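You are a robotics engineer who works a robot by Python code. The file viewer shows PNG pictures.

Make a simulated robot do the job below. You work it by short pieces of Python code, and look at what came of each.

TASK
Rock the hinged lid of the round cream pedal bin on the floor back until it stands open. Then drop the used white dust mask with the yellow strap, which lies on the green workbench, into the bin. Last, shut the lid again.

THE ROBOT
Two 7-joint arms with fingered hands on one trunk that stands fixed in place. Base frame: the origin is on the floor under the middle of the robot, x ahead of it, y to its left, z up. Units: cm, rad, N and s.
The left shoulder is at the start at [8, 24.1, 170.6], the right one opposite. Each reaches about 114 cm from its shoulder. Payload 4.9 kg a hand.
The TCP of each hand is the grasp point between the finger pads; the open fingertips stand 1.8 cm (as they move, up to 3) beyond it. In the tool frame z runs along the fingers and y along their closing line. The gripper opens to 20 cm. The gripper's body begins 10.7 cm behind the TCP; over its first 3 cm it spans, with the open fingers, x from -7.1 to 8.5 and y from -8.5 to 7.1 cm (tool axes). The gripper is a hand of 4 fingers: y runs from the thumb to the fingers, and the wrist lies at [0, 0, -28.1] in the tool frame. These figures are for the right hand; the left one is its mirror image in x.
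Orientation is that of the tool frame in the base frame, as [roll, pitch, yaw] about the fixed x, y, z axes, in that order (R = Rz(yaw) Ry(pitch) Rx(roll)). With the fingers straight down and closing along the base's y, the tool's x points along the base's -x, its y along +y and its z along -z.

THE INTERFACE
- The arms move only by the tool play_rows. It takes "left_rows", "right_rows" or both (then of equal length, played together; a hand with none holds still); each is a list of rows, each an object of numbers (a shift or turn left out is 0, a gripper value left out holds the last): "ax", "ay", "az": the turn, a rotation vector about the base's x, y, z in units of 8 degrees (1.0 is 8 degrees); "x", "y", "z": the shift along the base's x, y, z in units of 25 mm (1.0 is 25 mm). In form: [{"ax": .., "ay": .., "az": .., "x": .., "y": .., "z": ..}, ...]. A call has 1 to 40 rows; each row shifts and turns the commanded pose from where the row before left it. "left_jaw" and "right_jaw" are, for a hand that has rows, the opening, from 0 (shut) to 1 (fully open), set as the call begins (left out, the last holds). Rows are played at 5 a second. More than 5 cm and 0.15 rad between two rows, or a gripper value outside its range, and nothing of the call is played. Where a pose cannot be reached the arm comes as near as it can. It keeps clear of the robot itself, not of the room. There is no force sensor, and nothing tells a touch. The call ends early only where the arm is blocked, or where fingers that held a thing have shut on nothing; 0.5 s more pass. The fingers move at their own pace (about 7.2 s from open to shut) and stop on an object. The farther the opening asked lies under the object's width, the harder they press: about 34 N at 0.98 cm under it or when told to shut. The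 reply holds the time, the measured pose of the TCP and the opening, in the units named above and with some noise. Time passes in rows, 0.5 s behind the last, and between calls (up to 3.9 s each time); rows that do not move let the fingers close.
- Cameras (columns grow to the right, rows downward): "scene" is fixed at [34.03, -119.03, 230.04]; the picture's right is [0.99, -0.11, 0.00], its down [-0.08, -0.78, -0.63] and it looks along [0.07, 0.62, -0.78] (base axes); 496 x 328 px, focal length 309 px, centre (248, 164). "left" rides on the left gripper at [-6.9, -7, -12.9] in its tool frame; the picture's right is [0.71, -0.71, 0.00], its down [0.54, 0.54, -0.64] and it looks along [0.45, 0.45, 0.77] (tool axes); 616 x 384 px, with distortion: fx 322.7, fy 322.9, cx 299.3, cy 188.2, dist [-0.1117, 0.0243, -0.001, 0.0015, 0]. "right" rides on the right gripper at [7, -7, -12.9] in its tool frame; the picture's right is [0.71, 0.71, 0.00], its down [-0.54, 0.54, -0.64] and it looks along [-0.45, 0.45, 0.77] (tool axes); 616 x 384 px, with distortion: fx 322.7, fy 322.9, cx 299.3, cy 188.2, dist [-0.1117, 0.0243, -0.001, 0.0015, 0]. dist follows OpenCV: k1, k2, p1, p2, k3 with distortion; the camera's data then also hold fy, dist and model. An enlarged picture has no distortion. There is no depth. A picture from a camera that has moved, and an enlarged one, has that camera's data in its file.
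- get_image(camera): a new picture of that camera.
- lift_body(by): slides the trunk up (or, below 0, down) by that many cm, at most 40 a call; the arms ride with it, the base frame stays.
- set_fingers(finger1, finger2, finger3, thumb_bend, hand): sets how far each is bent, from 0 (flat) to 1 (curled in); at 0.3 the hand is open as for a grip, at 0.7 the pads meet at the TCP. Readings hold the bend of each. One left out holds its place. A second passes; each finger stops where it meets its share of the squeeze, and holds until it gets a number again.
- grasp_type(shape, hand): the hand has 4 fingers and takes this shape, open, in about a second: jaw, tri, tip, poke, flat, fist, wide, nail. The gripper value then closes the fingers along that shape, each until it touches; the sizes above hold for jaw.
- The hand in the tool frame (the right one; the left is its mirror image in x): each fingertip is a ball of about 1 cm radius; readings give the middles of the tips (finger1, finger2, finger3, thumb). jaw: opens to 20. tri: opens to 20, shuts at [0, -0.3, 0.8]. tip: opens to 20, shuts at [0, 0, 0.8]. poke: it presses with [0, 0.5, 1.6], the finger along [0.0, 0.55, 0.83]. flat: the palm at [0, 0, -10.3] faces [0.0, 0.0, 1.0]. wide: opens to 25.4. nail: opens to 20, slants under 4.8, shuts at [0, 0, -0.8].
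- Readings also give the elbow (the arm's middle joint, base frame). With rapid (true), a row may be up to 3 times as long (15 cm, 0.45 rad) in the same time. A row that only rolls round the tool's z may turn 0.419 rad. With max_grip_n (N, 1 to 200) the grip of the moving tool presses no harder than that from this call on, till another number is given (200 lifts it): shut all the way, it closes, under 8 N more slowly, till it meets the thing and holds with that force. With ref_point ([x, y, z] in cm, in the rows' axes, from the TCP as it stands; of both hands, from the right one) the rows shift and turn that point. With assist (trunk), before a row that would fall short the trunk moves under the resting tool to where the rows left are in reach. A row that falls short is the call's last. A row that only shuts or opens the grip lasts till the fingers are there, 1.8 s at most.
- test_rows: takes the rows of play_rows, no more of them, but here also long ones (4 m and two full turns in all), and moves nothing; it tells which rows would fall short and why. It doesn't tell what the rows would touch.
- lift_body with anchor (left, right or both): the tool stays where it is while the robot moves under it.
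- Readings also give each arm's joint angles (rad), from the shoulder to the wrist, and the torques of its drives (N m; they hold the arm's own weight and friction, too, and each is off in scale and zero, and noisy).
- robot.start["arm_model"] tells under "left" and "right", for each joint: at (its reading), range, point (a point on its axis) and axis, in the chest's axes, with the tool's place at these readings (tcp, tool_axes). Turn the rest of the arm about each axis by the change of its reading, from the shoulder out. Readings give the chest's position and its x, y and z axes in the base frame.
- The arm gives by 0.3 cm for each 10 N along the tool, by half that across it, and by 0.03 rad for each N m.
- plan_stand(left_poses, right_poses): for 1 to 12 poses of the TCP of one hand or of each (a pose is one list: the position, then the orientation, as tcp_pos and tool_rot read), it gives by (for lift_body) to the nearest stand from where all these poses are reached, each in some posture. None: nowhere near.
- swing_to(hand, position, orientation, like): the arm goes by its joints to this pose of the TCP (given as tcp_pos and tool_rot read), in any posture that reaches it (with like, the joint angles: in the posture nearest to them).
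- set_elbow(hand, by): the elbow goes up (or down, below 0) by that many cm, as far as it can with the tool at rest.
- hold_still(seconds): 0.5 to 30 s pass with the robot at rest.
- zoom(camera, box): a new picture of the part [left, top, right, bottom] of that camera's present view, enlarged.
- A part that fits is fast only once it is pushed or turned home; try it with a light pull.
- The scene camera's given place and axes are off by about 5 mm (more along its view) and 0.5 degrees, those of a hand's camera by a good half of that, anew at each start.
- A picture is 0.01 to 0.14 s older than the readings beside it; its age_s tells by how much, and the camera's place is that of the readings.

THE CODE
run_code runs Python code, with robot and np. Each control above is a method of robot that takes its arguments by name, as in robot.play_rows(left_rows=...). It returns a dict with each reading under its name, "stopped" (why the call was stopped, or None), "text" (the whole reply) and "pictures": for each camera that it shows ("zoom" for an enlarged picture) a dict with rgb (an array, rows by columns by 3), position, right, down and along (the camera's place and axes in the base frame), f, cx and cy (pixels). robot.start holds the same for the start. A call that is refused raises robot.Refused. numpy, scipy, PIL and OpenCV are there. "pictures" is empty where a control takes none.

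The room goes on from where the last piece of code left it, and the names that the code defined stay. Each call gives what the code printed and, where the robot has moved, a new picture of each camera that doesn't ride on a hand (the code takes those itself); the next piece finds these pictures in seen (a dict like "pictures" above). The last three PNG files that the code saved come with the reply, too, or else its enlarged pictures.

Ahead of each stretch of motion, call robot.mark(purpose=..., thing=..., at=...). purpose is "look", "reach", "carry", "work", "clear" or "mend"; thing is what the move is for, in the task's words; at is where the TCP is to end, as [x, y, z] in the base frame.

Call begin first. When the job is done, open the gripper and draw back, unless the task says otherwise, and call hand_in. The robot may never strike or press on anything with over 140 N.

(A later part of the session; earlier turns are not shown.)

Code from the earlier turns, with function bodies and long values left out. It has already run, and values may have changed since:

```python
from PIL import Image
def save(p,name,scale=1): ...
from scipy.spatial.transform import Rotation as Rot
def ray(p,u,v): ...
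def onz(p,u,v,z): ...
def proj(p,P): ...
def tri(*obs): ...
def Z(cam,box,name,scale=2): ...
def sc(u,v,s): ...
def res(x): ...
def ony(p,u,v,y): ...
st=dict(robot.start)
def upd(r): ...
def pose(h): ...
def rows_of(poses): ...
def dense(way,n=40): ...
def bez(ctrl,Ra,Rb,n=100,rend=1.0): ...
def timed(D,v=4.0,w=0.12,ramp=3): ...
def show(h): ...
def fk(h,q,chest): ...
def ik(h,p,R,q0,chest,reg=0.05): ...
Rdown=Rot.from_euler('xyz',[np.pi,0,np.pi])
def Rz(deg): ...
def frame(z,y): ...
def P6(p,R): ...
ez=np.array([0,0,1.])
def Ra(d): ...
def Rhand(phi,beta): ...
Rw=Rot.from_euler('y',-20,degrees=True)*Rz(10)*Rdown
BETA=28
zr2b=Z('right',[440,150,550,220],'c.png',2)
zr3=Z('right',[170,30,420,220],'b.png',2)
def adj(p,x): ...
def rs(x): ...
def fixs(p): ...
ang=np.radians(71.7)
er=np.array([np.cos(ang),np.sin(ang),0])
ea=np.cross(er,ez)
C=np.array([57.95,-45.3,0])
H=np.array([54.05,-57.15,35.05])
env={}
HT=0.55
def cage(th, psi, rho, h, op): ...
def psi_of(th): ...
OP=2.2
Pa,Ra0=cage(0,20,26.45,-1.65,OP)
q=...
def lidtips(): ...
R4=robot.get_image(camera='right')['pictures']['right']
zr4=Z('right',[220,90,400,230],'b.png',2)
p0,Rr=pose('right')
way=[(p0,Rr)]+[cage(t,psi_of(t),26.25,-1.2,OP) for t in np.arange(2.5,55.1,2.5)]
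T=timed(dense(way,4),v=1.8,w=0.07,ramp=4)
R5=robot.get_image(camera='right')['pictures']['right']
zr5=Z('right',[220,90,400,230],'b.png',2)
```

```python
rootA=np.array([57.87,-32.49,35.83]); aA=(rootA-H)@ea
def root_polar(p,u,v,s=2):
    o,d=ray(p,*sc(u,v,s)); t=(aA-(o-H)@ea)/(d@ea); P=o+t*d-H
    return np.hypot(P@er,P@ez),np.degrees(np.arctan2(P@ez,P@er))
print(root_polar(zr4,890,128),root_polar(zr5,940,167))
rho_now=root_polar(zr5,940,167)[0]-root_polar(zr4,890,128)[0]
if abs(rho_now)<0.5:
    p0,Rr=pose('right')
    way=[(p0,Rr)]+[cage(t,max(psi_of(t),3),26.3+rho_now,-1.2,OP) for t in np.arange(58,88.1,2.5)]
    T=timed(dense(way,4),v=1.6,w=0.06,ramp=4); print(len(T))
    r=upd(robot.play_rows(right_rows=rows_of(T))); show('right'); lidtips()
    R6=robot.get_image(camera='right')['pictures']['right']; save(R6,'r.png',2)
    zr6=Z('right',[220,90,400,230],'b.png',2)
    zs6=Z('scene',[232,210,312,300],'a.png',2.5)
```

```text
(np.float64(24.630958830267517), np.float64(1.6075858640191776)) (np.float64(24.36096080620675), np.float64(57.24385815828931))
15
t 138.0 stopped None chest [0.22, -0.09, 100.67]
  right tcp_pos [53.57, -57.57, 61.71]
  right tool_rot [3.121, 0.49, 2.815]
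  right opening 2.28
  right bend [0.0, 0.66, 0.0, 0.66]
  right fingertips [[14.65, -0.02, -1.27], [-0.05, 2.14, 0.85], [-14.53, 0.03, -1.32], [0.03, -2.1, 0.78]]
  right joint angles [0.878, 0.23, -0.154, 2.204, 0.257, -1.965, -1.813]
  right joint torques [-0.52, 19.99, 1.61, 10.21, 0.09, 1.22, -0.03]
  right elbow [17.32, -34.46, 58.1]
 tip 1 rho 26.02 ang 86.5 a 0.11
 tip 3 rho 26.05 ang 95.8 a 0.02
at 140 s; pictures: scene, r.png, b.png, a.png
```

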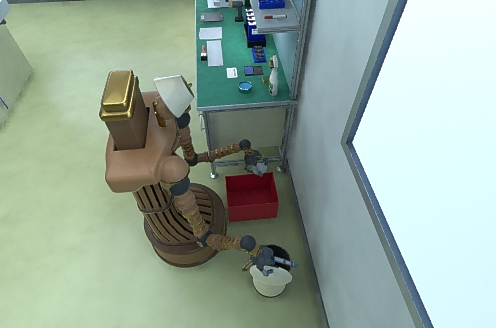

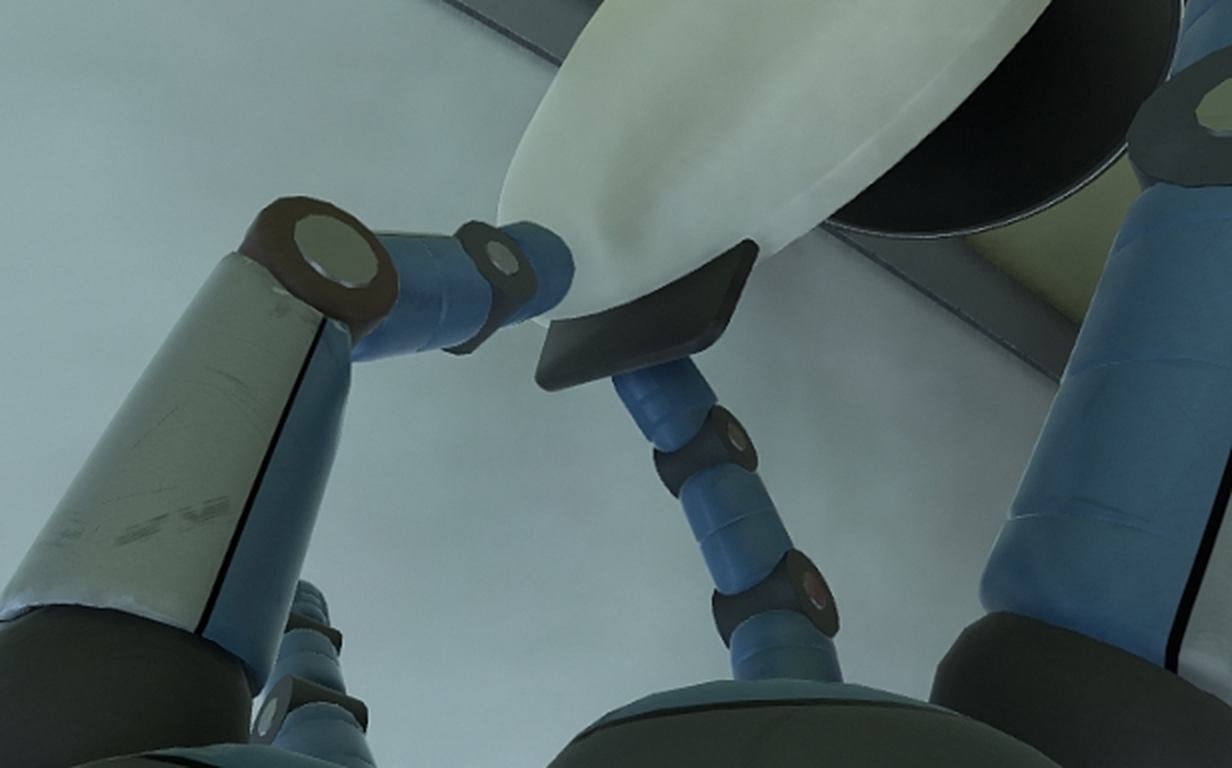

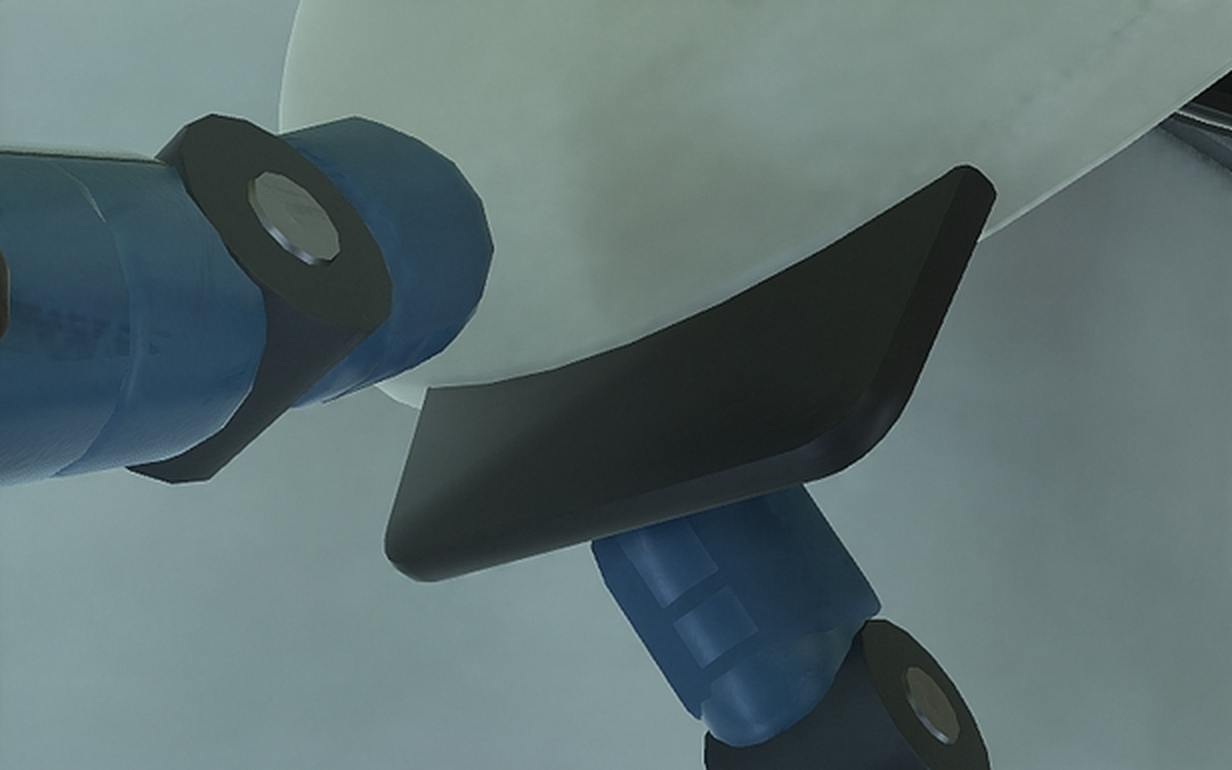

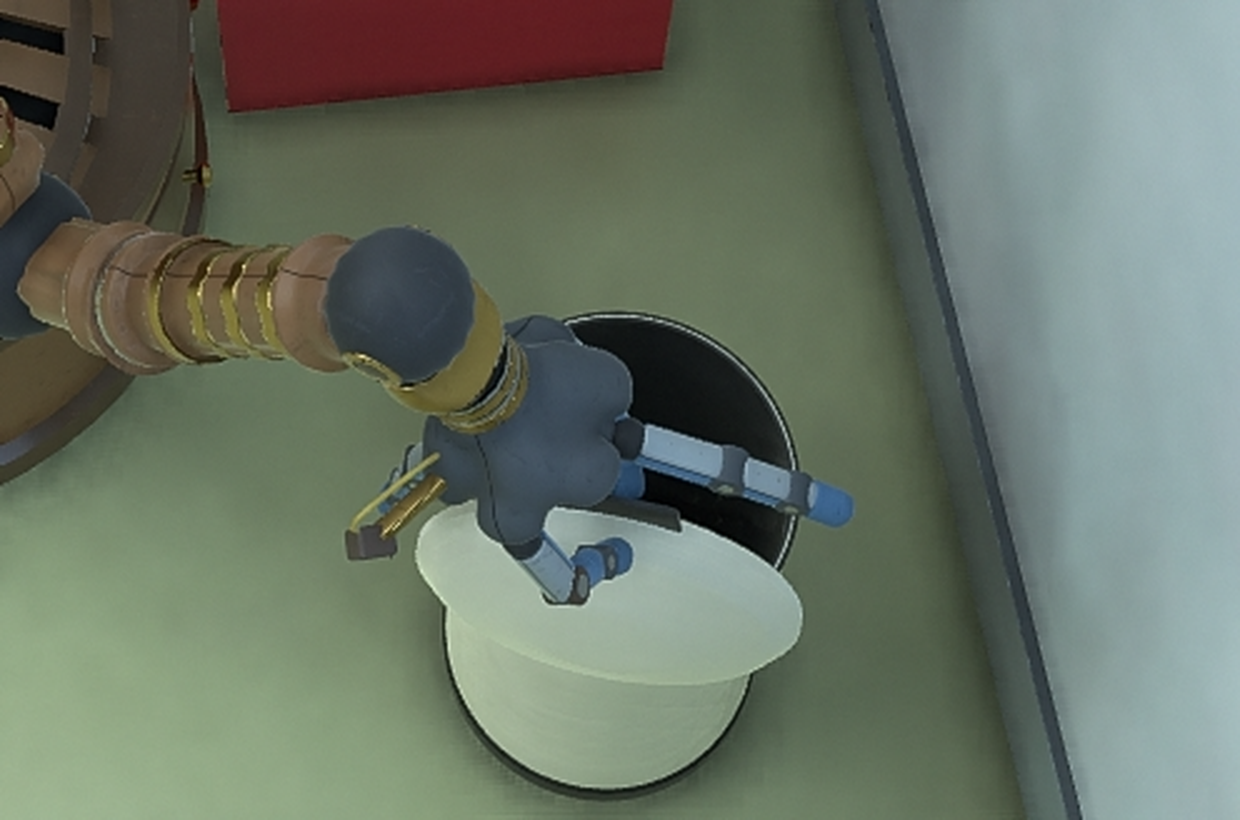

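```python
print(root_polar(zr6,961,165))
p0,Rr=pose('right')
way=[(p0,Rr)]+[cage(t,2,26.1,-1.2,OP) for t in np.arange(91,97.1,2)]
T=timed(dense(way,4),v=1.0,w=0.04,ramp=2); print(len(T))
r=upd(robot.play_rows(right_rows=rows_of(T))); show('right'); lidtips()
R7=robot.get_image(camera='right')['pictures']['right']; save(R7,'r.png',2)
zr7=Z('right',[220,90,400,230],'b.png',2)
zs7=Z('scene',[232,210,312,300],'a.png',2.5)
```

```text
(np.float64(24.387517709822294), np.float64(90.80559847643052))
7
t 146.4 stopped None chest [0.22, -0.05, 100.67]
  right tcp_pos [52.41, -61.34, 61.61]
  right tool_rot [2.961, 0.482, 2.734]
  right opening 2.15
  right bend [0.0, 0.63, 0.0, 0.66]
  right fingertips [[14.65, -0.02, -1.27], [0.02, 2.58, 1.13], [-14.53, 0.03, -1.32], [0.03, -2.1, 0.78]]
  right joint angles [0.937, 0.284, -0.063, 2.107, 0.435, -1.991, -1.824]
  right joint torques [2.25, 23.57, 3.76, 9.04, -0.99, 1.33, 0.07]
  right elbow [17.95, -37.34, 58.97]
 tip 1 rho 26.04 ang 93.9 a 0.28
 tip 3 rho 26.34 ang 104.2 a 0.09
at 149 s; pictures: scene, r.png, b.png, a.png
```

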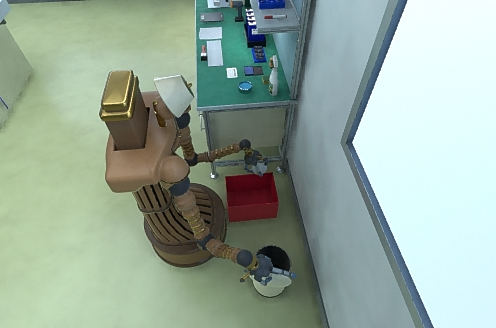

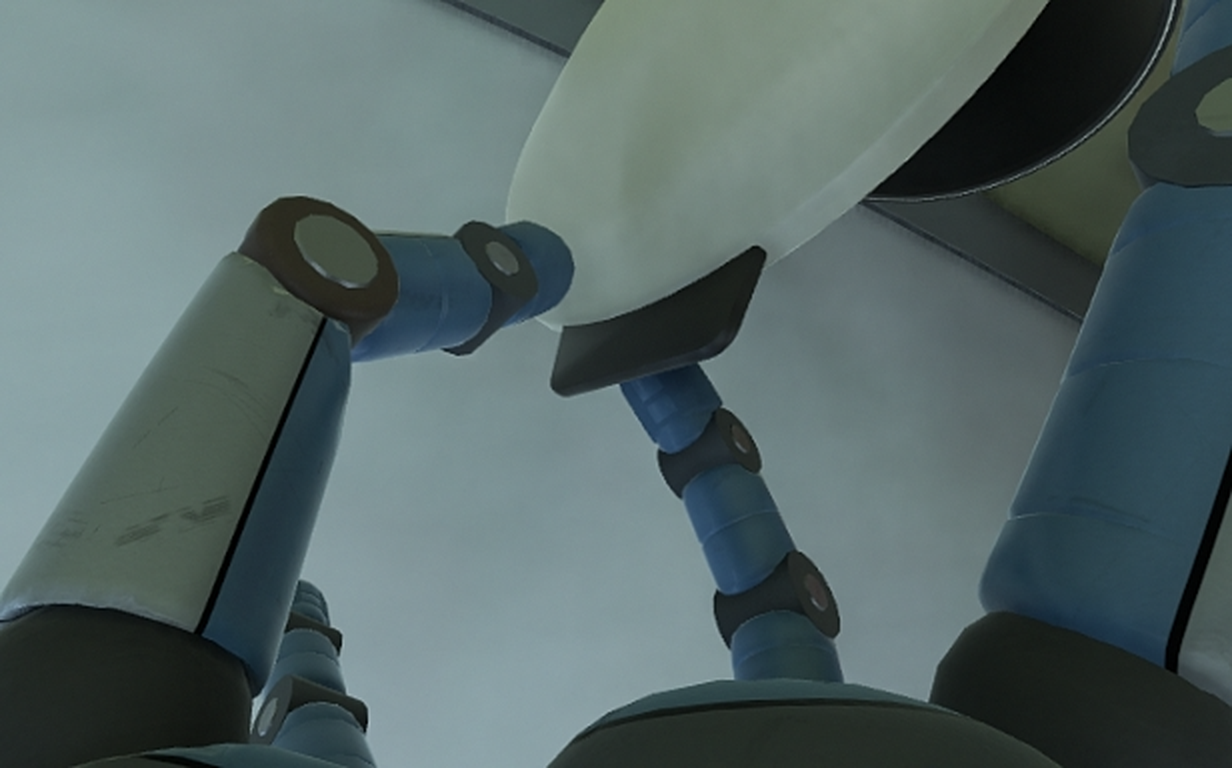

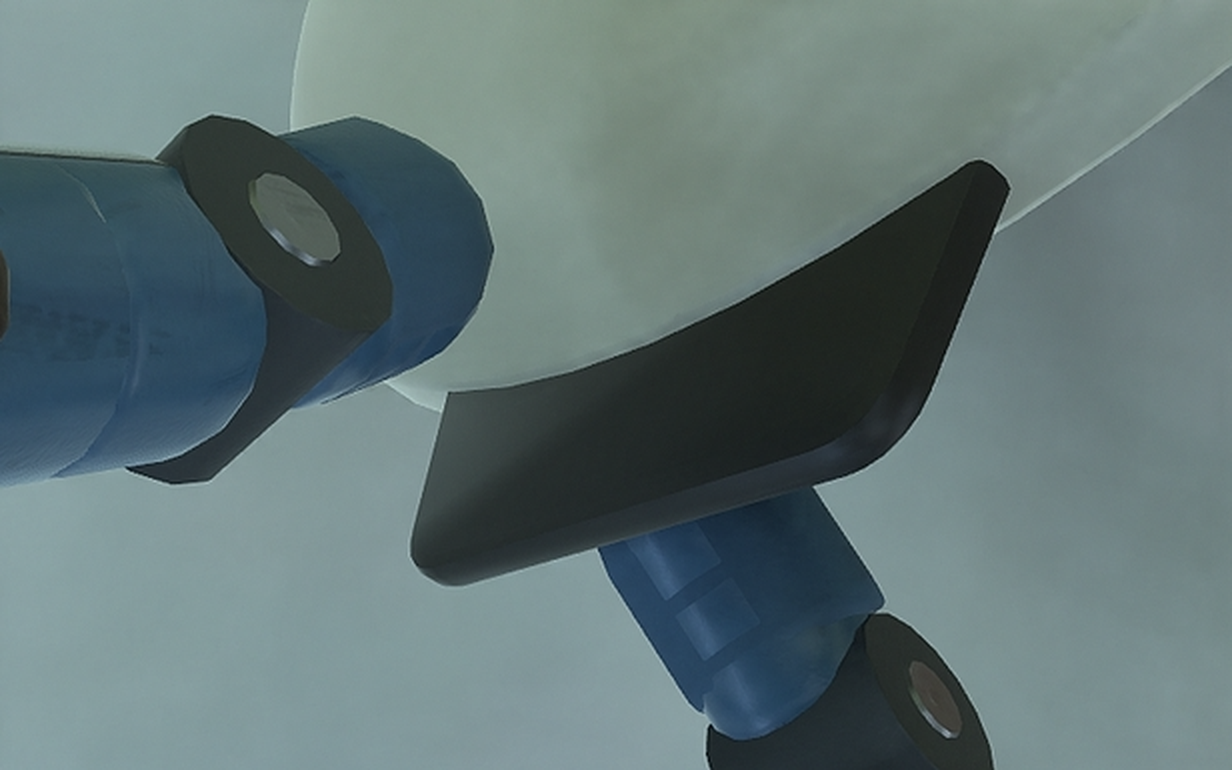

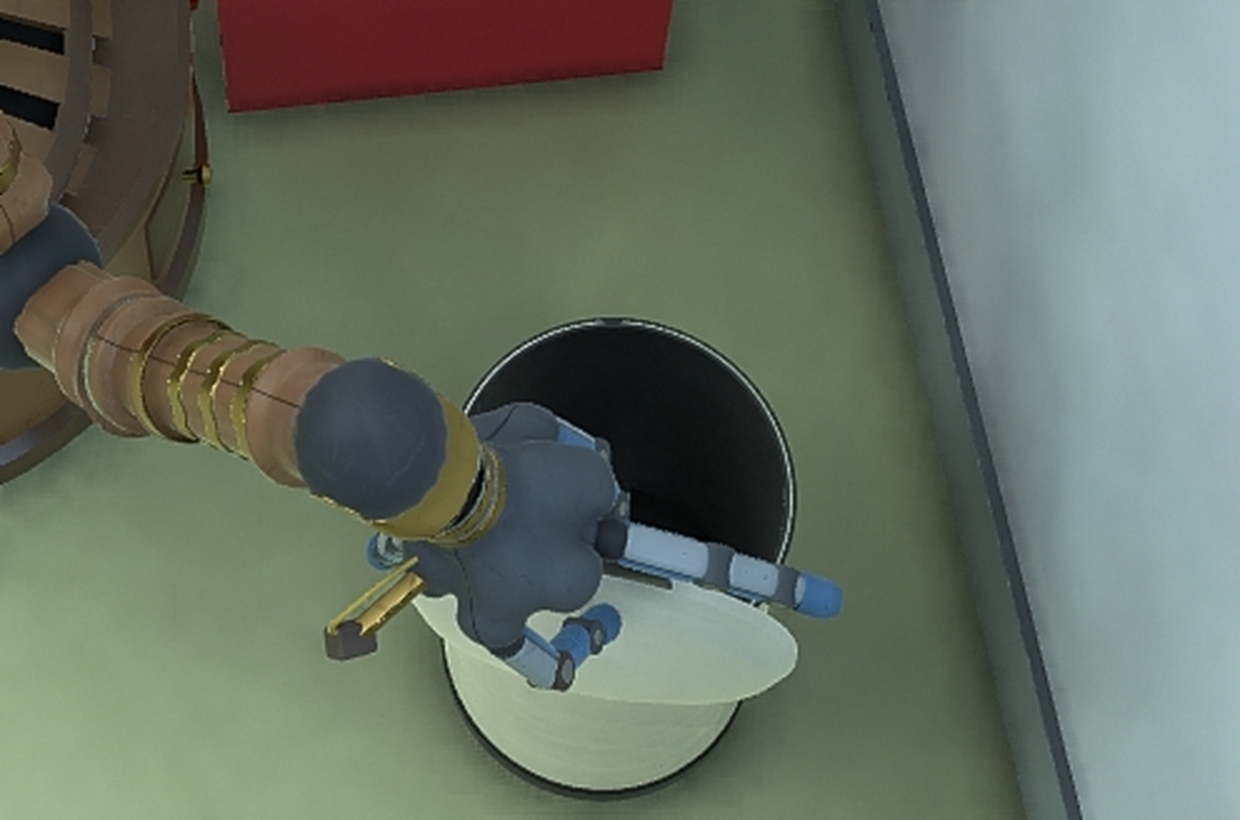

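```python
robot.mark(purpose='clear',thing='hinged lid of the pedal bin',at=st['right_tcp_pos'] if isinstance(st['right_tcp_pos'],list) else list(map(float,st['right_tcp_pos'])))
r=upd(robot.play_rows(right_rows=[{}]*10,right_jaw=0.42)); show('right'); lidtips()
R8=robot.get_image(camera='right')['pictures']['right']; save(R8,'r.png',2)
zr8=Z('right',[240,100,420,240],'b.png',2)
zs8=Z('scene',[232,210,312,300],'a.png',2.5)
```

```text
t 152.0 stopped None chest [0.22, -0.11, 100.67]
  right tcp_pos [52.13, -61.49, 61.68]
  right tool_rot [2.964, 0.482, 2.732]
  right opening 8.46
  right bend [0.0, 0.53, 0.0, 0.53]
  right fingertips [[14.65, -0.02, -1.27], [0.01, 5.18, 0.79], [-14.53, 0.03, -1.32], [0.03, -5.18, 0.8]]
  right joint angles [0.939, 0.283, -0.063, 2.108, 0.429, -1.99, -1.826]
  right joint torques [-1.04, 22.64, 1.12, 10.51, 0.37, 1.19, 0.0]
  right elbow [17.68, -37.0, 58.56]
 tip 1 rho 26.75 ang 88.9 a -0.06
 tip 3 rho 26.93 ang 111.2 a -0.15
at 154 s; pictures: scene, r.png, b.png, a.png
```

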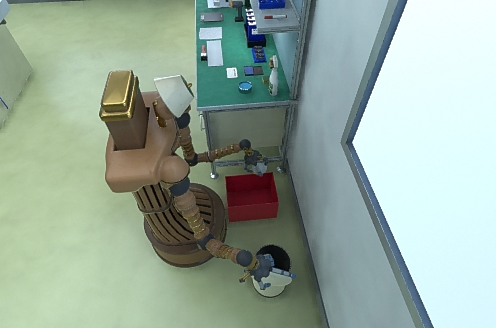

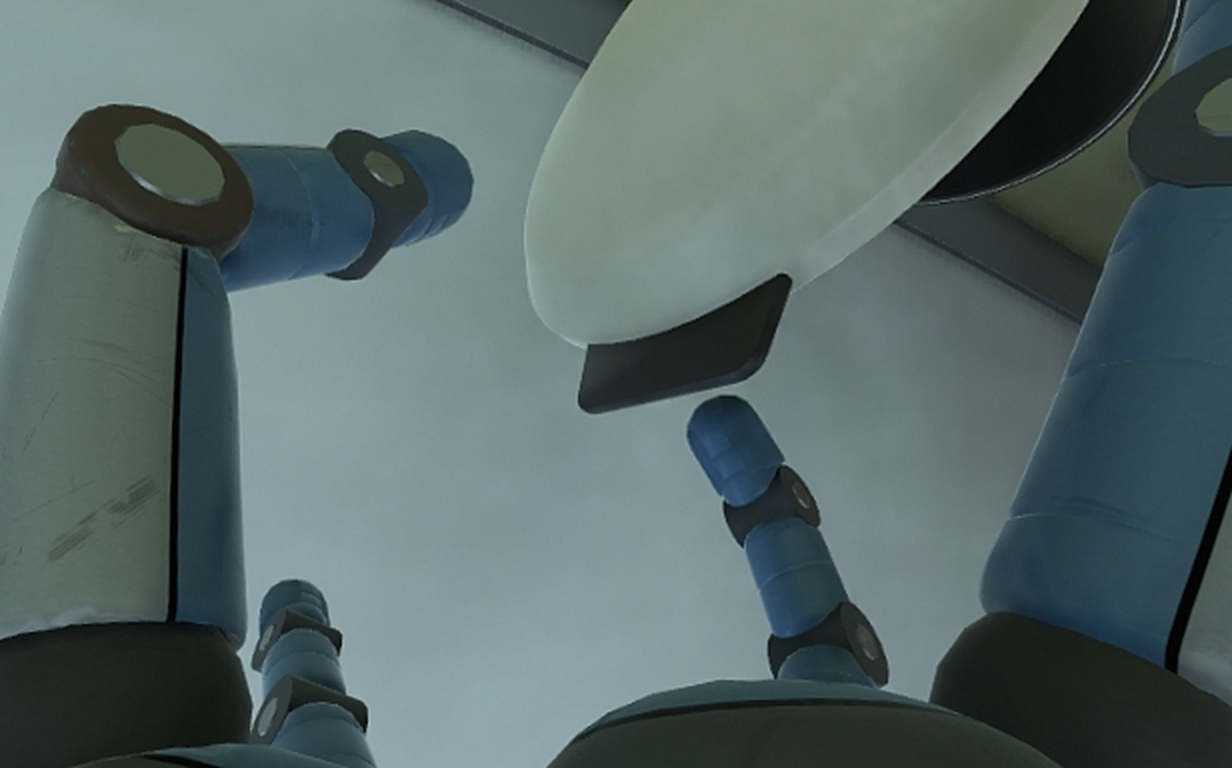

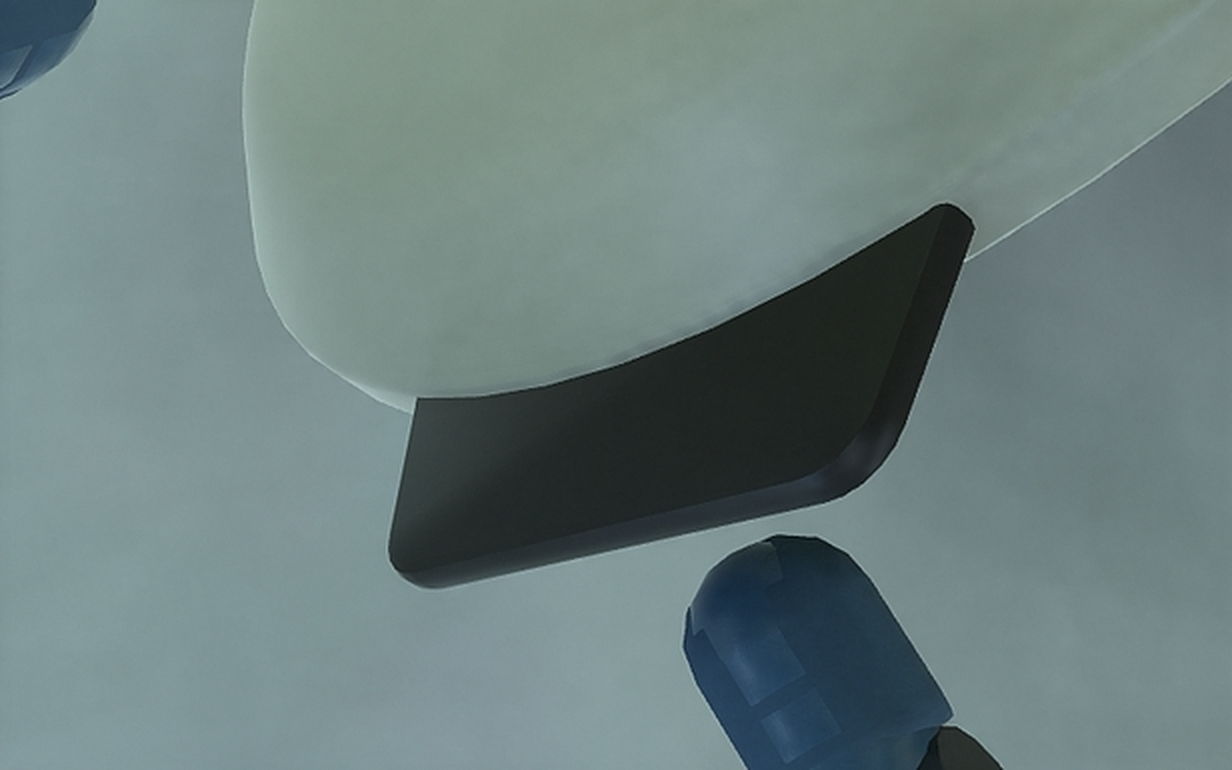

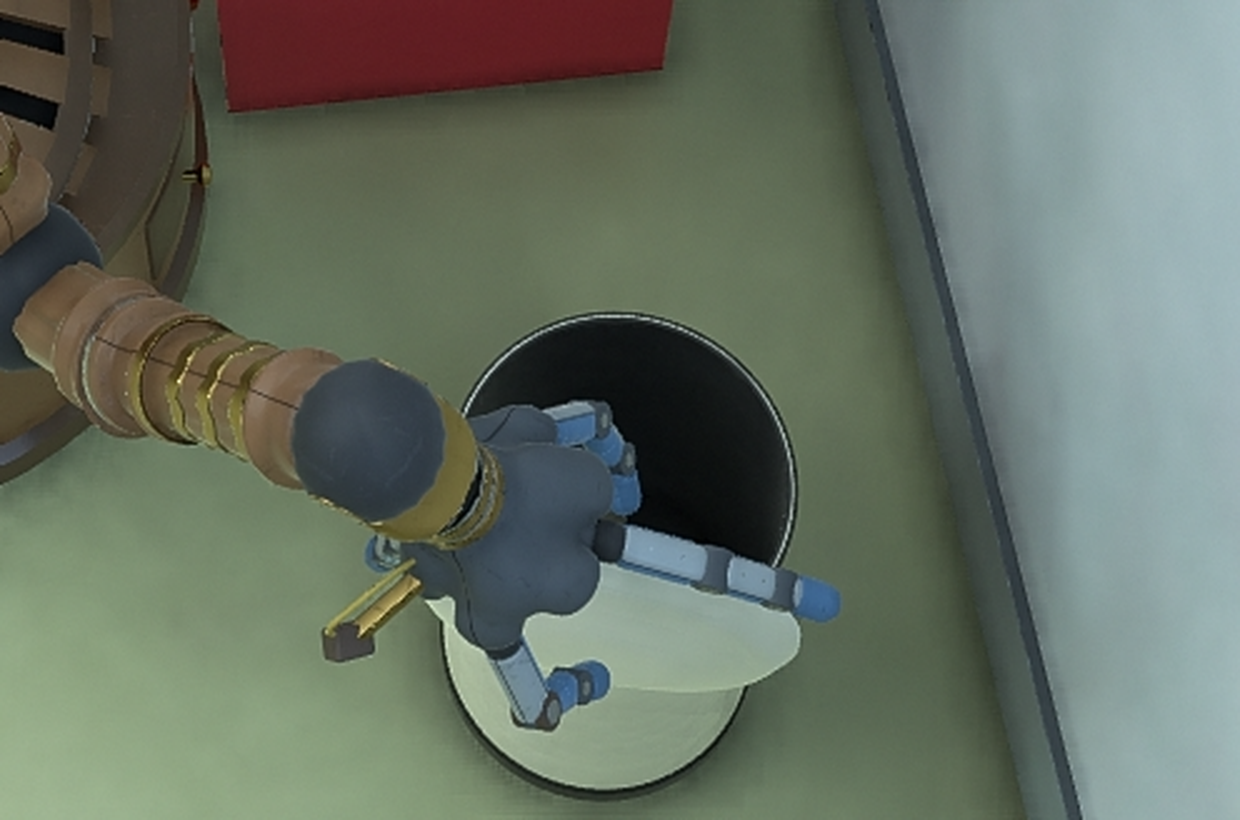

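```python
print(root_polar(zr8,943,203))
p0,Rl=pose('left')
Rd=Rot.from_rotvec(np.radians(28)*np.array([-0.81,-0.59,0]))*Rz(-18)*Rdown
D=np.array([57.8,-44.0,40.5])
Td=timed(bez([p0,[60,-5,50],[58,-40,50],D],Rl,Rd,rend=0.9),v=3.5,ramp=4)
print(len(Td),robot.test_rows(left_rows=rows_of(Td))['text'])
ch=np.array(st['chest position']); q=np.array(st['left_joint angles'])
pr_,_,ptsR=fk('right',st['right_joint angles'],ch)
def chain(pts,tcp): 
    k=[pts[1],pts[3],pts[5],tcp]; return np.concatenate([np.linspace(a,b,15) for a,b in zip(k[:-1],k[1:])])
CR=chain(ptsR,pr_)
for P,R in Td[::3]+[Td[-1]]:
    q,e=ik('left',P,R,q,ch); a,_,pts=fk('left',q,ch); CL=chain(pts,a)
    print(np.round(P,1),np.round(q,2),round(e,2),np.round(pts[3]),round(np.min(np.linalg.norm(CL[:,None]-CR[None],axis=2)),1))
L9=robot.get_image(camera='left')['pictures']['left']; save(L9,'l.png',1.5)
R9=robot.get_image(camera='right')['pictures']['right']; save(R9,'r.png',2)
```

```text
(np.float64(24.38335125287989), np.float64(96.04809740508085))
26 every row is in reach
left fingertips at the last pose, as now bent (base frame): [[63.4, -45.8, 42.1], [60.0, -39.3, 38.2], [52.6, -42.9, 37.3], [55.5, -51.0, 41.6]]
[57.8 25.9 43.9] [-1.06 -0.11  1.03  2.08  0.08 -1.67  1.82] 0.0 [ 9. 29. 56.] 48.2
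[58.1 21.6 44.7] [-1.1  -0.08  1.    2.09  0.05 -1.69  1.85] 0.0 [10. 27. 56.] 48.2
[58.5 11.9 46.2] [-1.17  0.01  0.93  2.07 -0.03 -1.72  1.9 ] 0.0 [12. 23. 56.] 48.2
[58.8  1.8 47.3] [-1.23  0.12  0.85  2.01 -0.11 -1.72  1.94] 0.0 [13. 18. 57.] 47.7
[58.8 -8.3 48. ] [-1.27  0.24  0.79  1.9  -0.18 -1.68  1.96] 0.0 [14. 12. 58.] 41.4
[ 58.7 -18.4  48.1] [-1.3   0.36  0.73  1.74 -0.23 -1.6   1.98] 0.0 [15.  7. 60.] 35.5
[ 58.5 -28.5  47.3] [-1.3   0.49  0.67  1.54 -0.26 -1.48  1.99] 0.0 [16.  2. 63.] 30.3
[ 58.1 -38.3  45. ] [-1.28  0.61  0.63  1.26 -0.26 -1.3   1.97] 0.0 [18. -2. 66.] 26.3
[ 57.8 -43.7  41. ] [-1.23  0.69  0.61  1.   -0.26 -1.12  1.96] 0.0 [20. -4. 68.] 24.6
[ 57.8 -44.   40.5] [-1.23  0.7   0.61  0.98 -0.27 -1.1   1.97] 0.0 [20. -5. 69.] 24.5
at 160 s; pictures: scene, l.png, r.png
```

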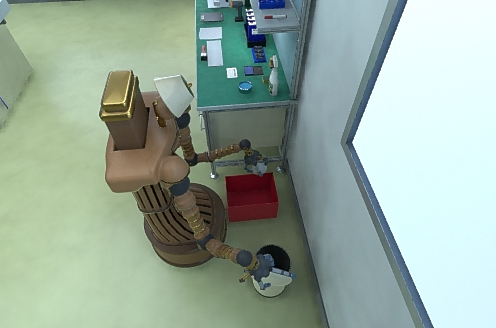

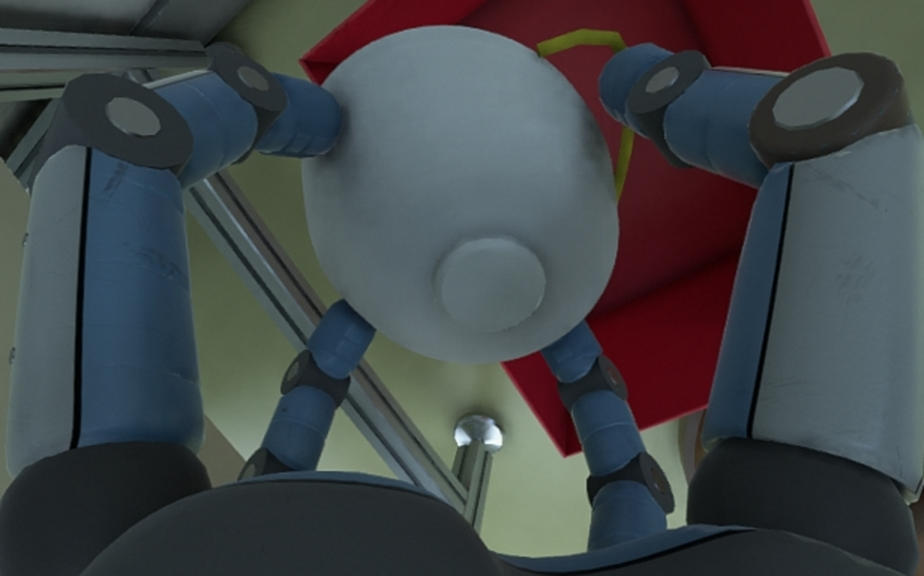

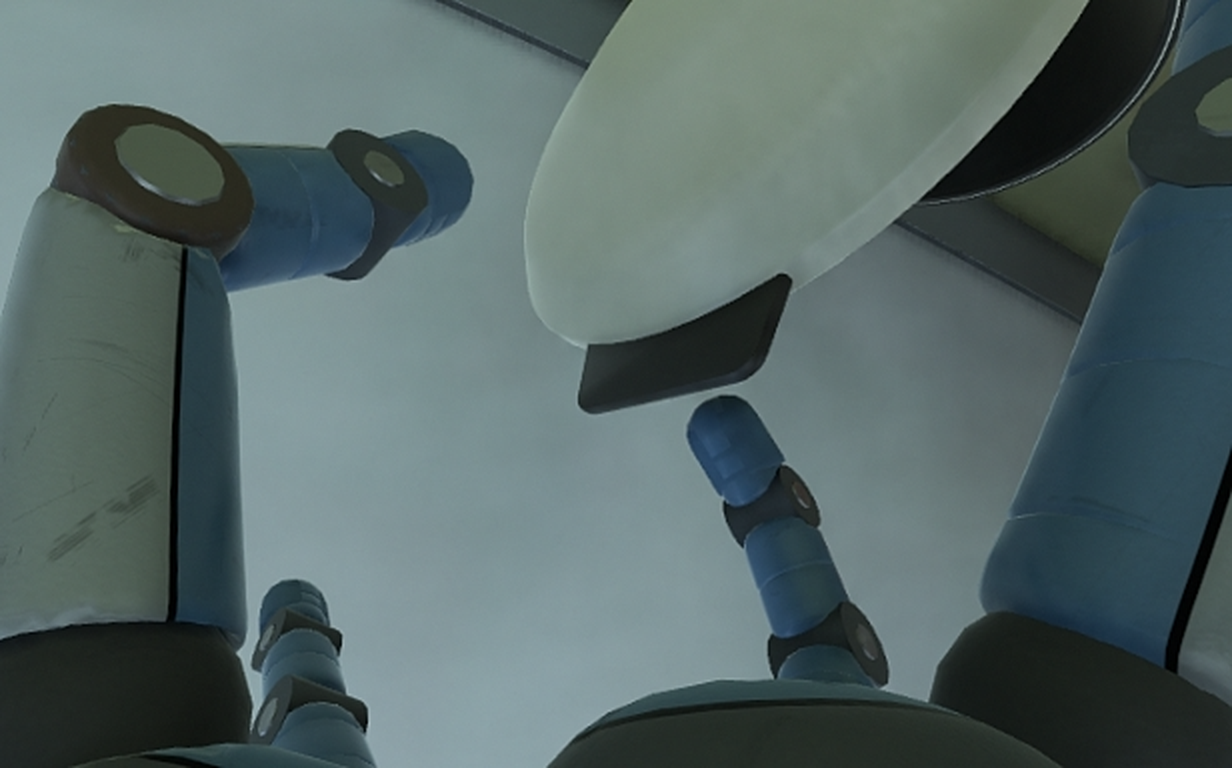

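```python
robot.mark(purpose='carry',thing='used white dust mask with the yellow strap',at=D.tolist())
r=upd(robot.play_rows(left_rows=rows_of(Td))); show('left'); lidtips()
L10=robot.get_image(camera='left')['pictures']['left']; save(L10,'l.png',2)
R10=robot.get_image(camera='right')['pictures']['right']; save(R10,'r.png',1.5)
zs10=Z('scene',[232,200,312,300],'a.png',2.5)
```

```text
t 167.1 stopped stopped in row 25 (left hand): the held thing left the tool; the commanded pose is now the measured one chest [0.21, -0.23, 100.73]
  left tcp_pos [57.96, -43.92, 40.21]
  left tool_rot [-2.837, 0.391, 2.883]
  left opening 9.61
  left bend [0.54, 0.56, 0.55, 0.48]
  left fingertips [[-4.94, 0.01, 0.74], [0.0, 4.53, 0.53], [4.8, -0.04, 0.77], [0.05, -6.46, 0.8]]
  left joint angles [-1.237, 0.674, 0.593, 1.023, -0.248, -1.122, 1.967]
  left joint torques [1.09, 33.76, -0.75, 12.21, -0.06, 0.93, 0.06]
  left elbow [20.2, -3.66, 68.01]
 tip 1 rho 26.75 ang 89.0 a -0.05
 tip 3 rho 26.93 ang 111.2 a -0.14
at 169 s; pictures: scene, l.png, r.png, a.png
```

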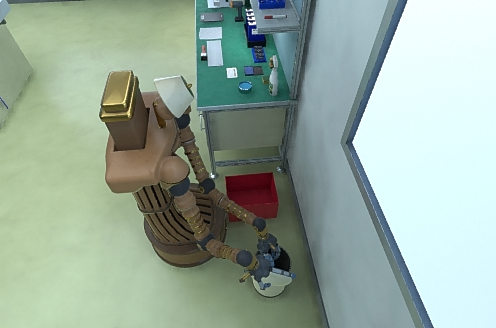

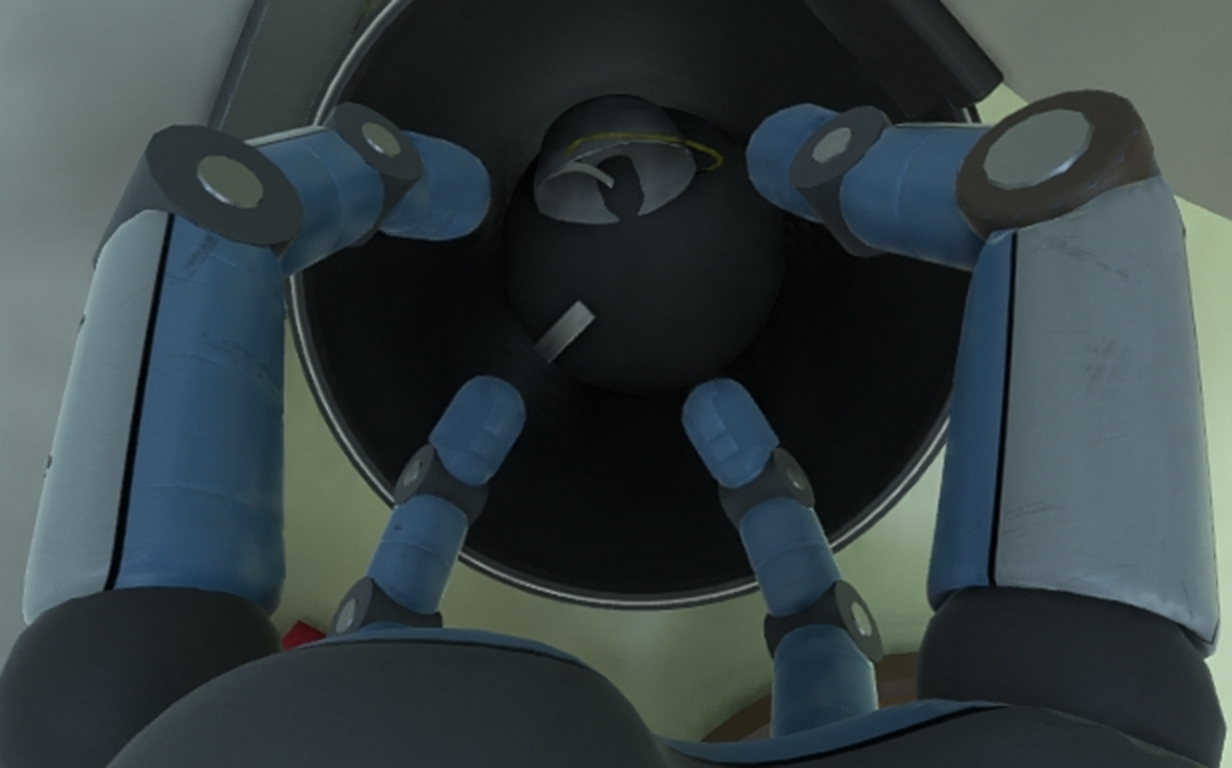

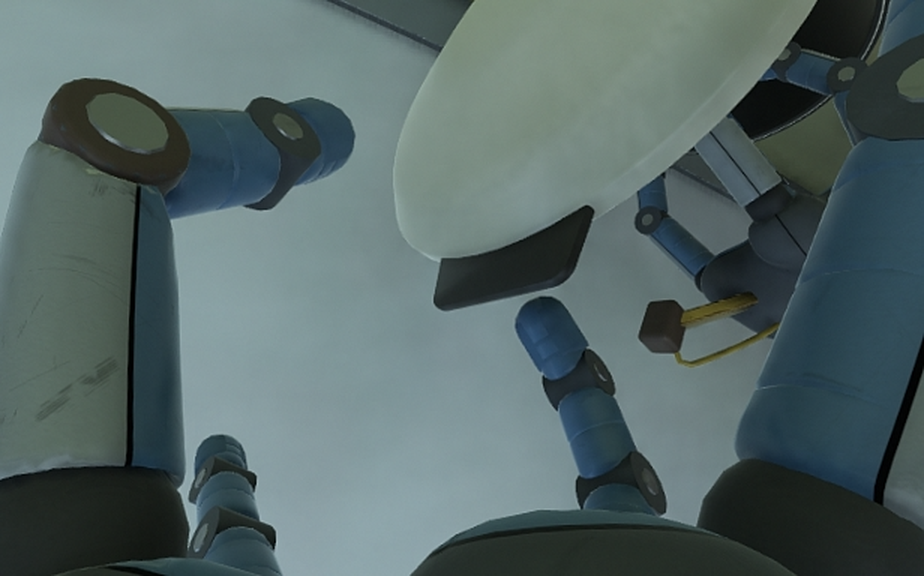

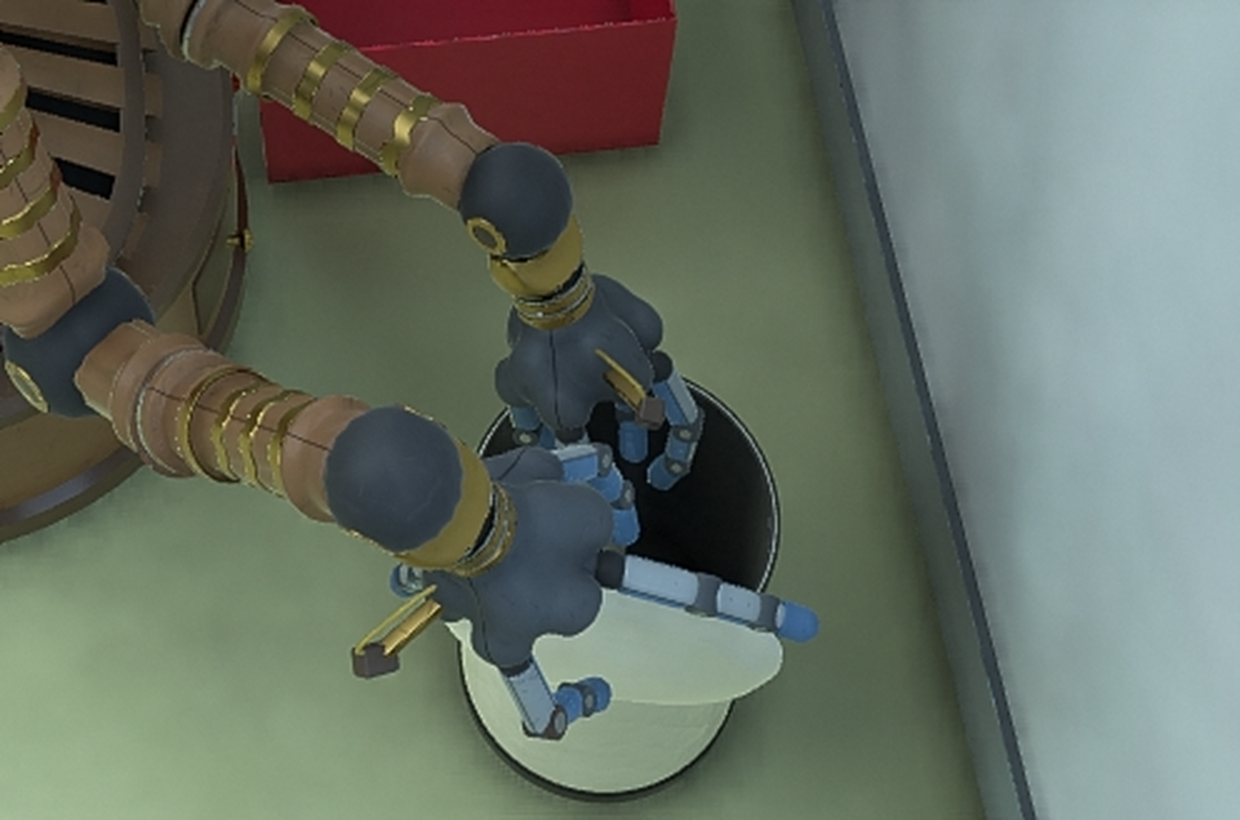

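```python
zl11=robot.zoom(camera='left',box=[220,20,420,210])['pictures']['zoom']
Image.fromarray((255*(np.asarray(zl11['rgb'])/255.)**0.5).astype(np.uint8)).resize((1232,770)).save('b.png')
p0,Rl=pose('left')
W2=[58,26,50]
Tb=timed(bez([p0,[56,-36,51],[59,-5,50],W2],Rl,Rw),v=4.5,ramp=3)
robot.mark(purpose='clear',thing='used white dust mask with the yellow strap',at=W2)
r=upd(robot.play_rows(left_rows=rows_of(Tb),left_jaw=1.0)); show('left'); lidtips()
R11=robot.get_image(camera='right')['pictures']['right']; save(R11,'r.png',2)
zs11=Z('scene',[232,210,312,300],'a.png',2.5)
```

```text
t 178.6 stopped None chest [0.27, -0.01, 100.54]
  left tcp_pos [57.64, 25.86, 50.04]
  left tool_rot [-3.079, 0.343, -2.957]
  left opening 19.96
  left bend [0.3, 0.3, 0.3, 0.3]
  left fingertips [[-11.04, -0.07, 0.81], [0.0, 11.02, 0.72], [11.04, 0.03, 0.79], [-0.02, -10.97, 0.87]]
  left joint angles [-0.908, -0.009, 0.951, 2.199, 0.023, -1.843, 1.71]
  left joint torques [0.34, 8.57, 3.64, 11.43, -0.27, 0.65, 0.08]
  left elbow [11.97, 24.64, 55.97]
 tip 1 rho 26.74 ang 89.0 a -0.05
 tip 3 rho 26.92 ang 111.2 a -0.14
at 180 s; pictures: scene, b.png, r.png, a.png
```

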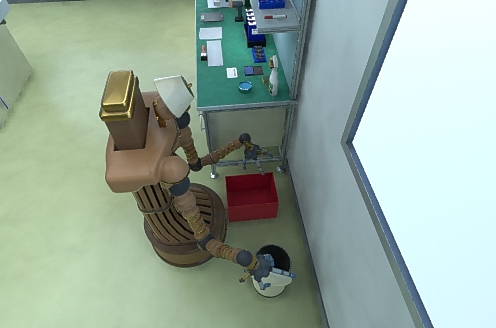

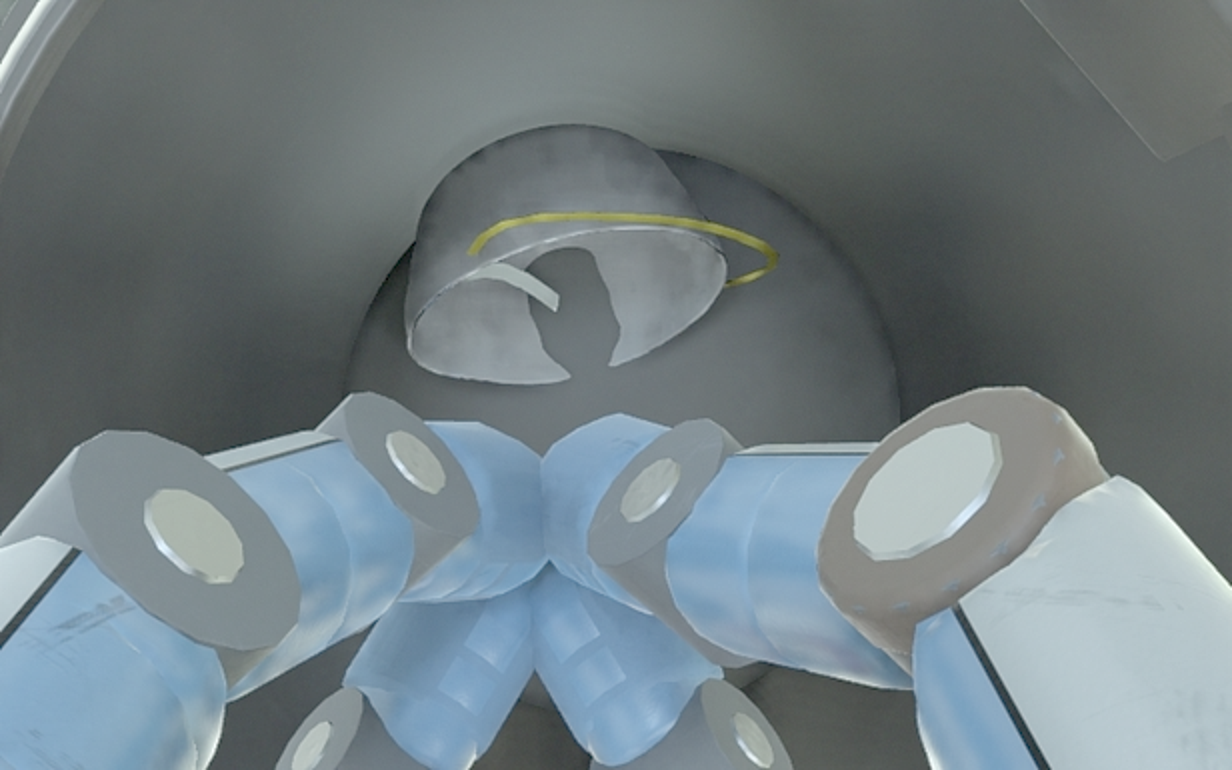

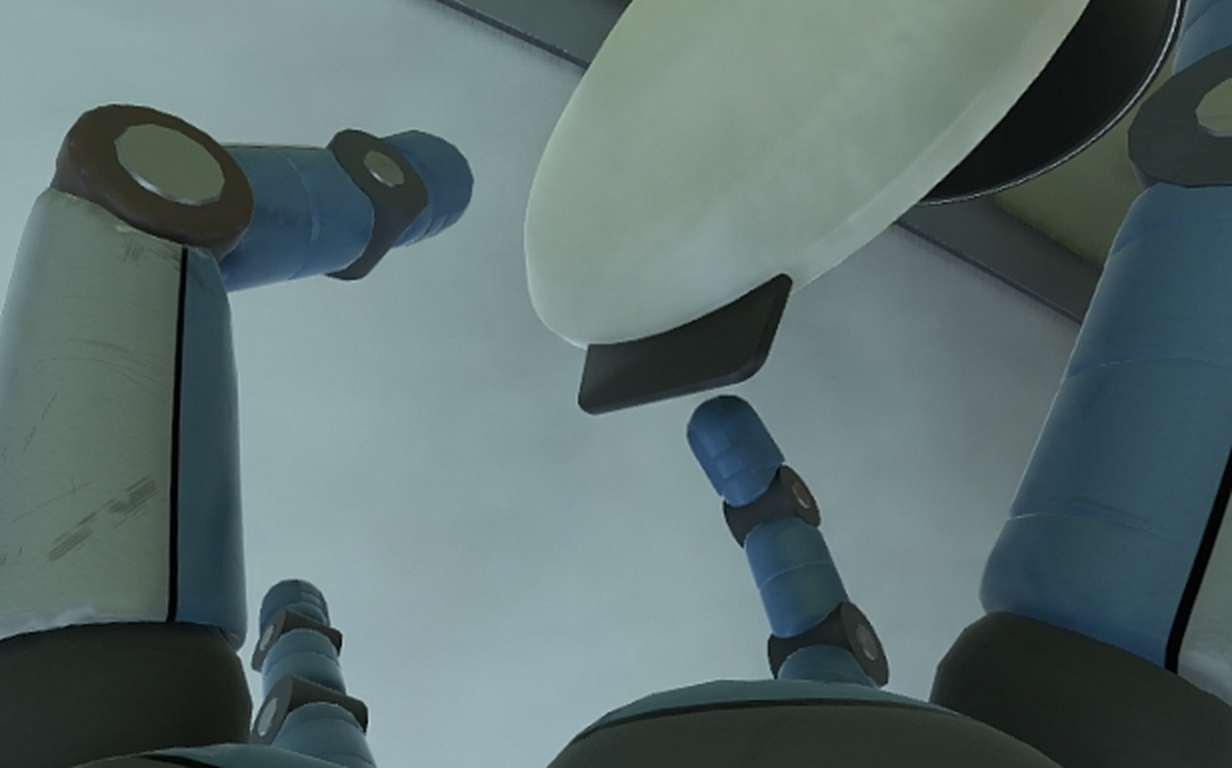

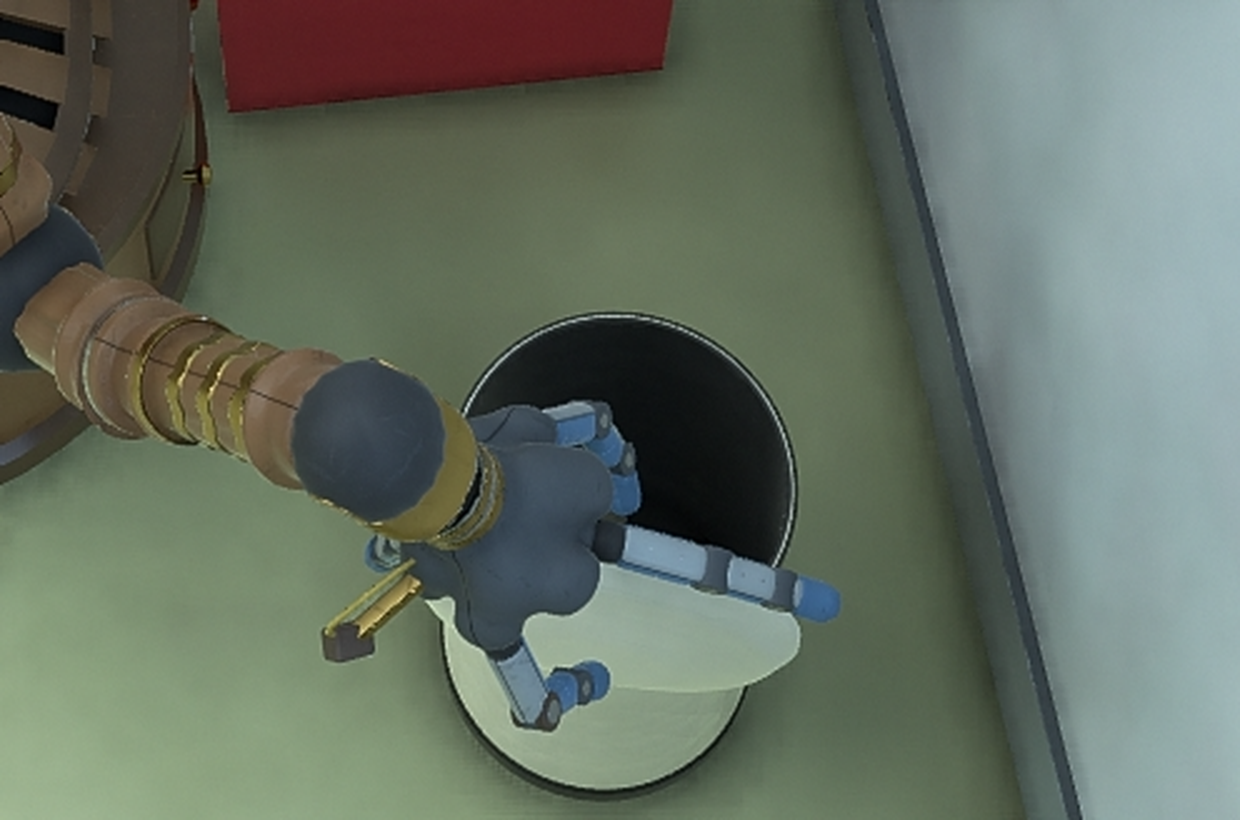

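```python
p0,Rr=pose('right')
c0=cage(90.5,2.5,26.1,-1.2,OP)
T0=dense([(p0,Rr),c0],10)
way=[c0]+[cage(t,max(psi_of(t),2.5),np.interp(t,[0,10,55,90],[26.4,26.35,26.15,26.1]),-1.2,OP) for t in np.arange(87.5,0,-2.5)]+[(Pa,Ra0)]
T=T0+timed(dense(way,4),v=1.8,w=0.07,ramp=5)[1:]; print(len(T))
robot.mark(purpose='work',thing='hinged lid of the pedal bin',at=Pa.tolist())
r=upd(robot.play_rows(right_rows=rows_of(T),right_jaw=OP/20)); show('right'); lidtips()
R12=robot.get_image(camera='right')['pictures']['right']; save(R12,'r.png',2)
zr12=Z('right',[220,90,400,230],'b.png',2)
zs12=Z('scene',[232,238,312,298],'a.png',2.5)
```

```text
40
t 189.0 stopped None chest [0.36, 0.09, 100.7]
  right tcp_pos [62.05, -31.96, 36.05]
  right tool_rot [-1.888, 0.158, -3.003]
  right opening 2.13
  right bend [0.0, 0.66, 0.0, 0.66]
  right fingertips [[14.65, -0.02, -1.27], [-0.01, 1.95, 0.76], [-14.53, 0.03, -1.32], [0.0, -2.05, 0.83]]
  right joint angles [0.215, 0.244, -0.777, 1.169, -1.014, -1.792, -1.086]
  right joint torques [1.04, 19.77, 2.52, 10.27, -1.98, -0.54, 0.05]
  right elbow [22.05, -24.19, 57.79]
 tip 1 rho 26.50 ang -2.3 a 0.04
 tip 3 rho 25.17 ang 6.1 a 0.08
at 191 s; pictures: scene, r.png, b.png, a.png
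```

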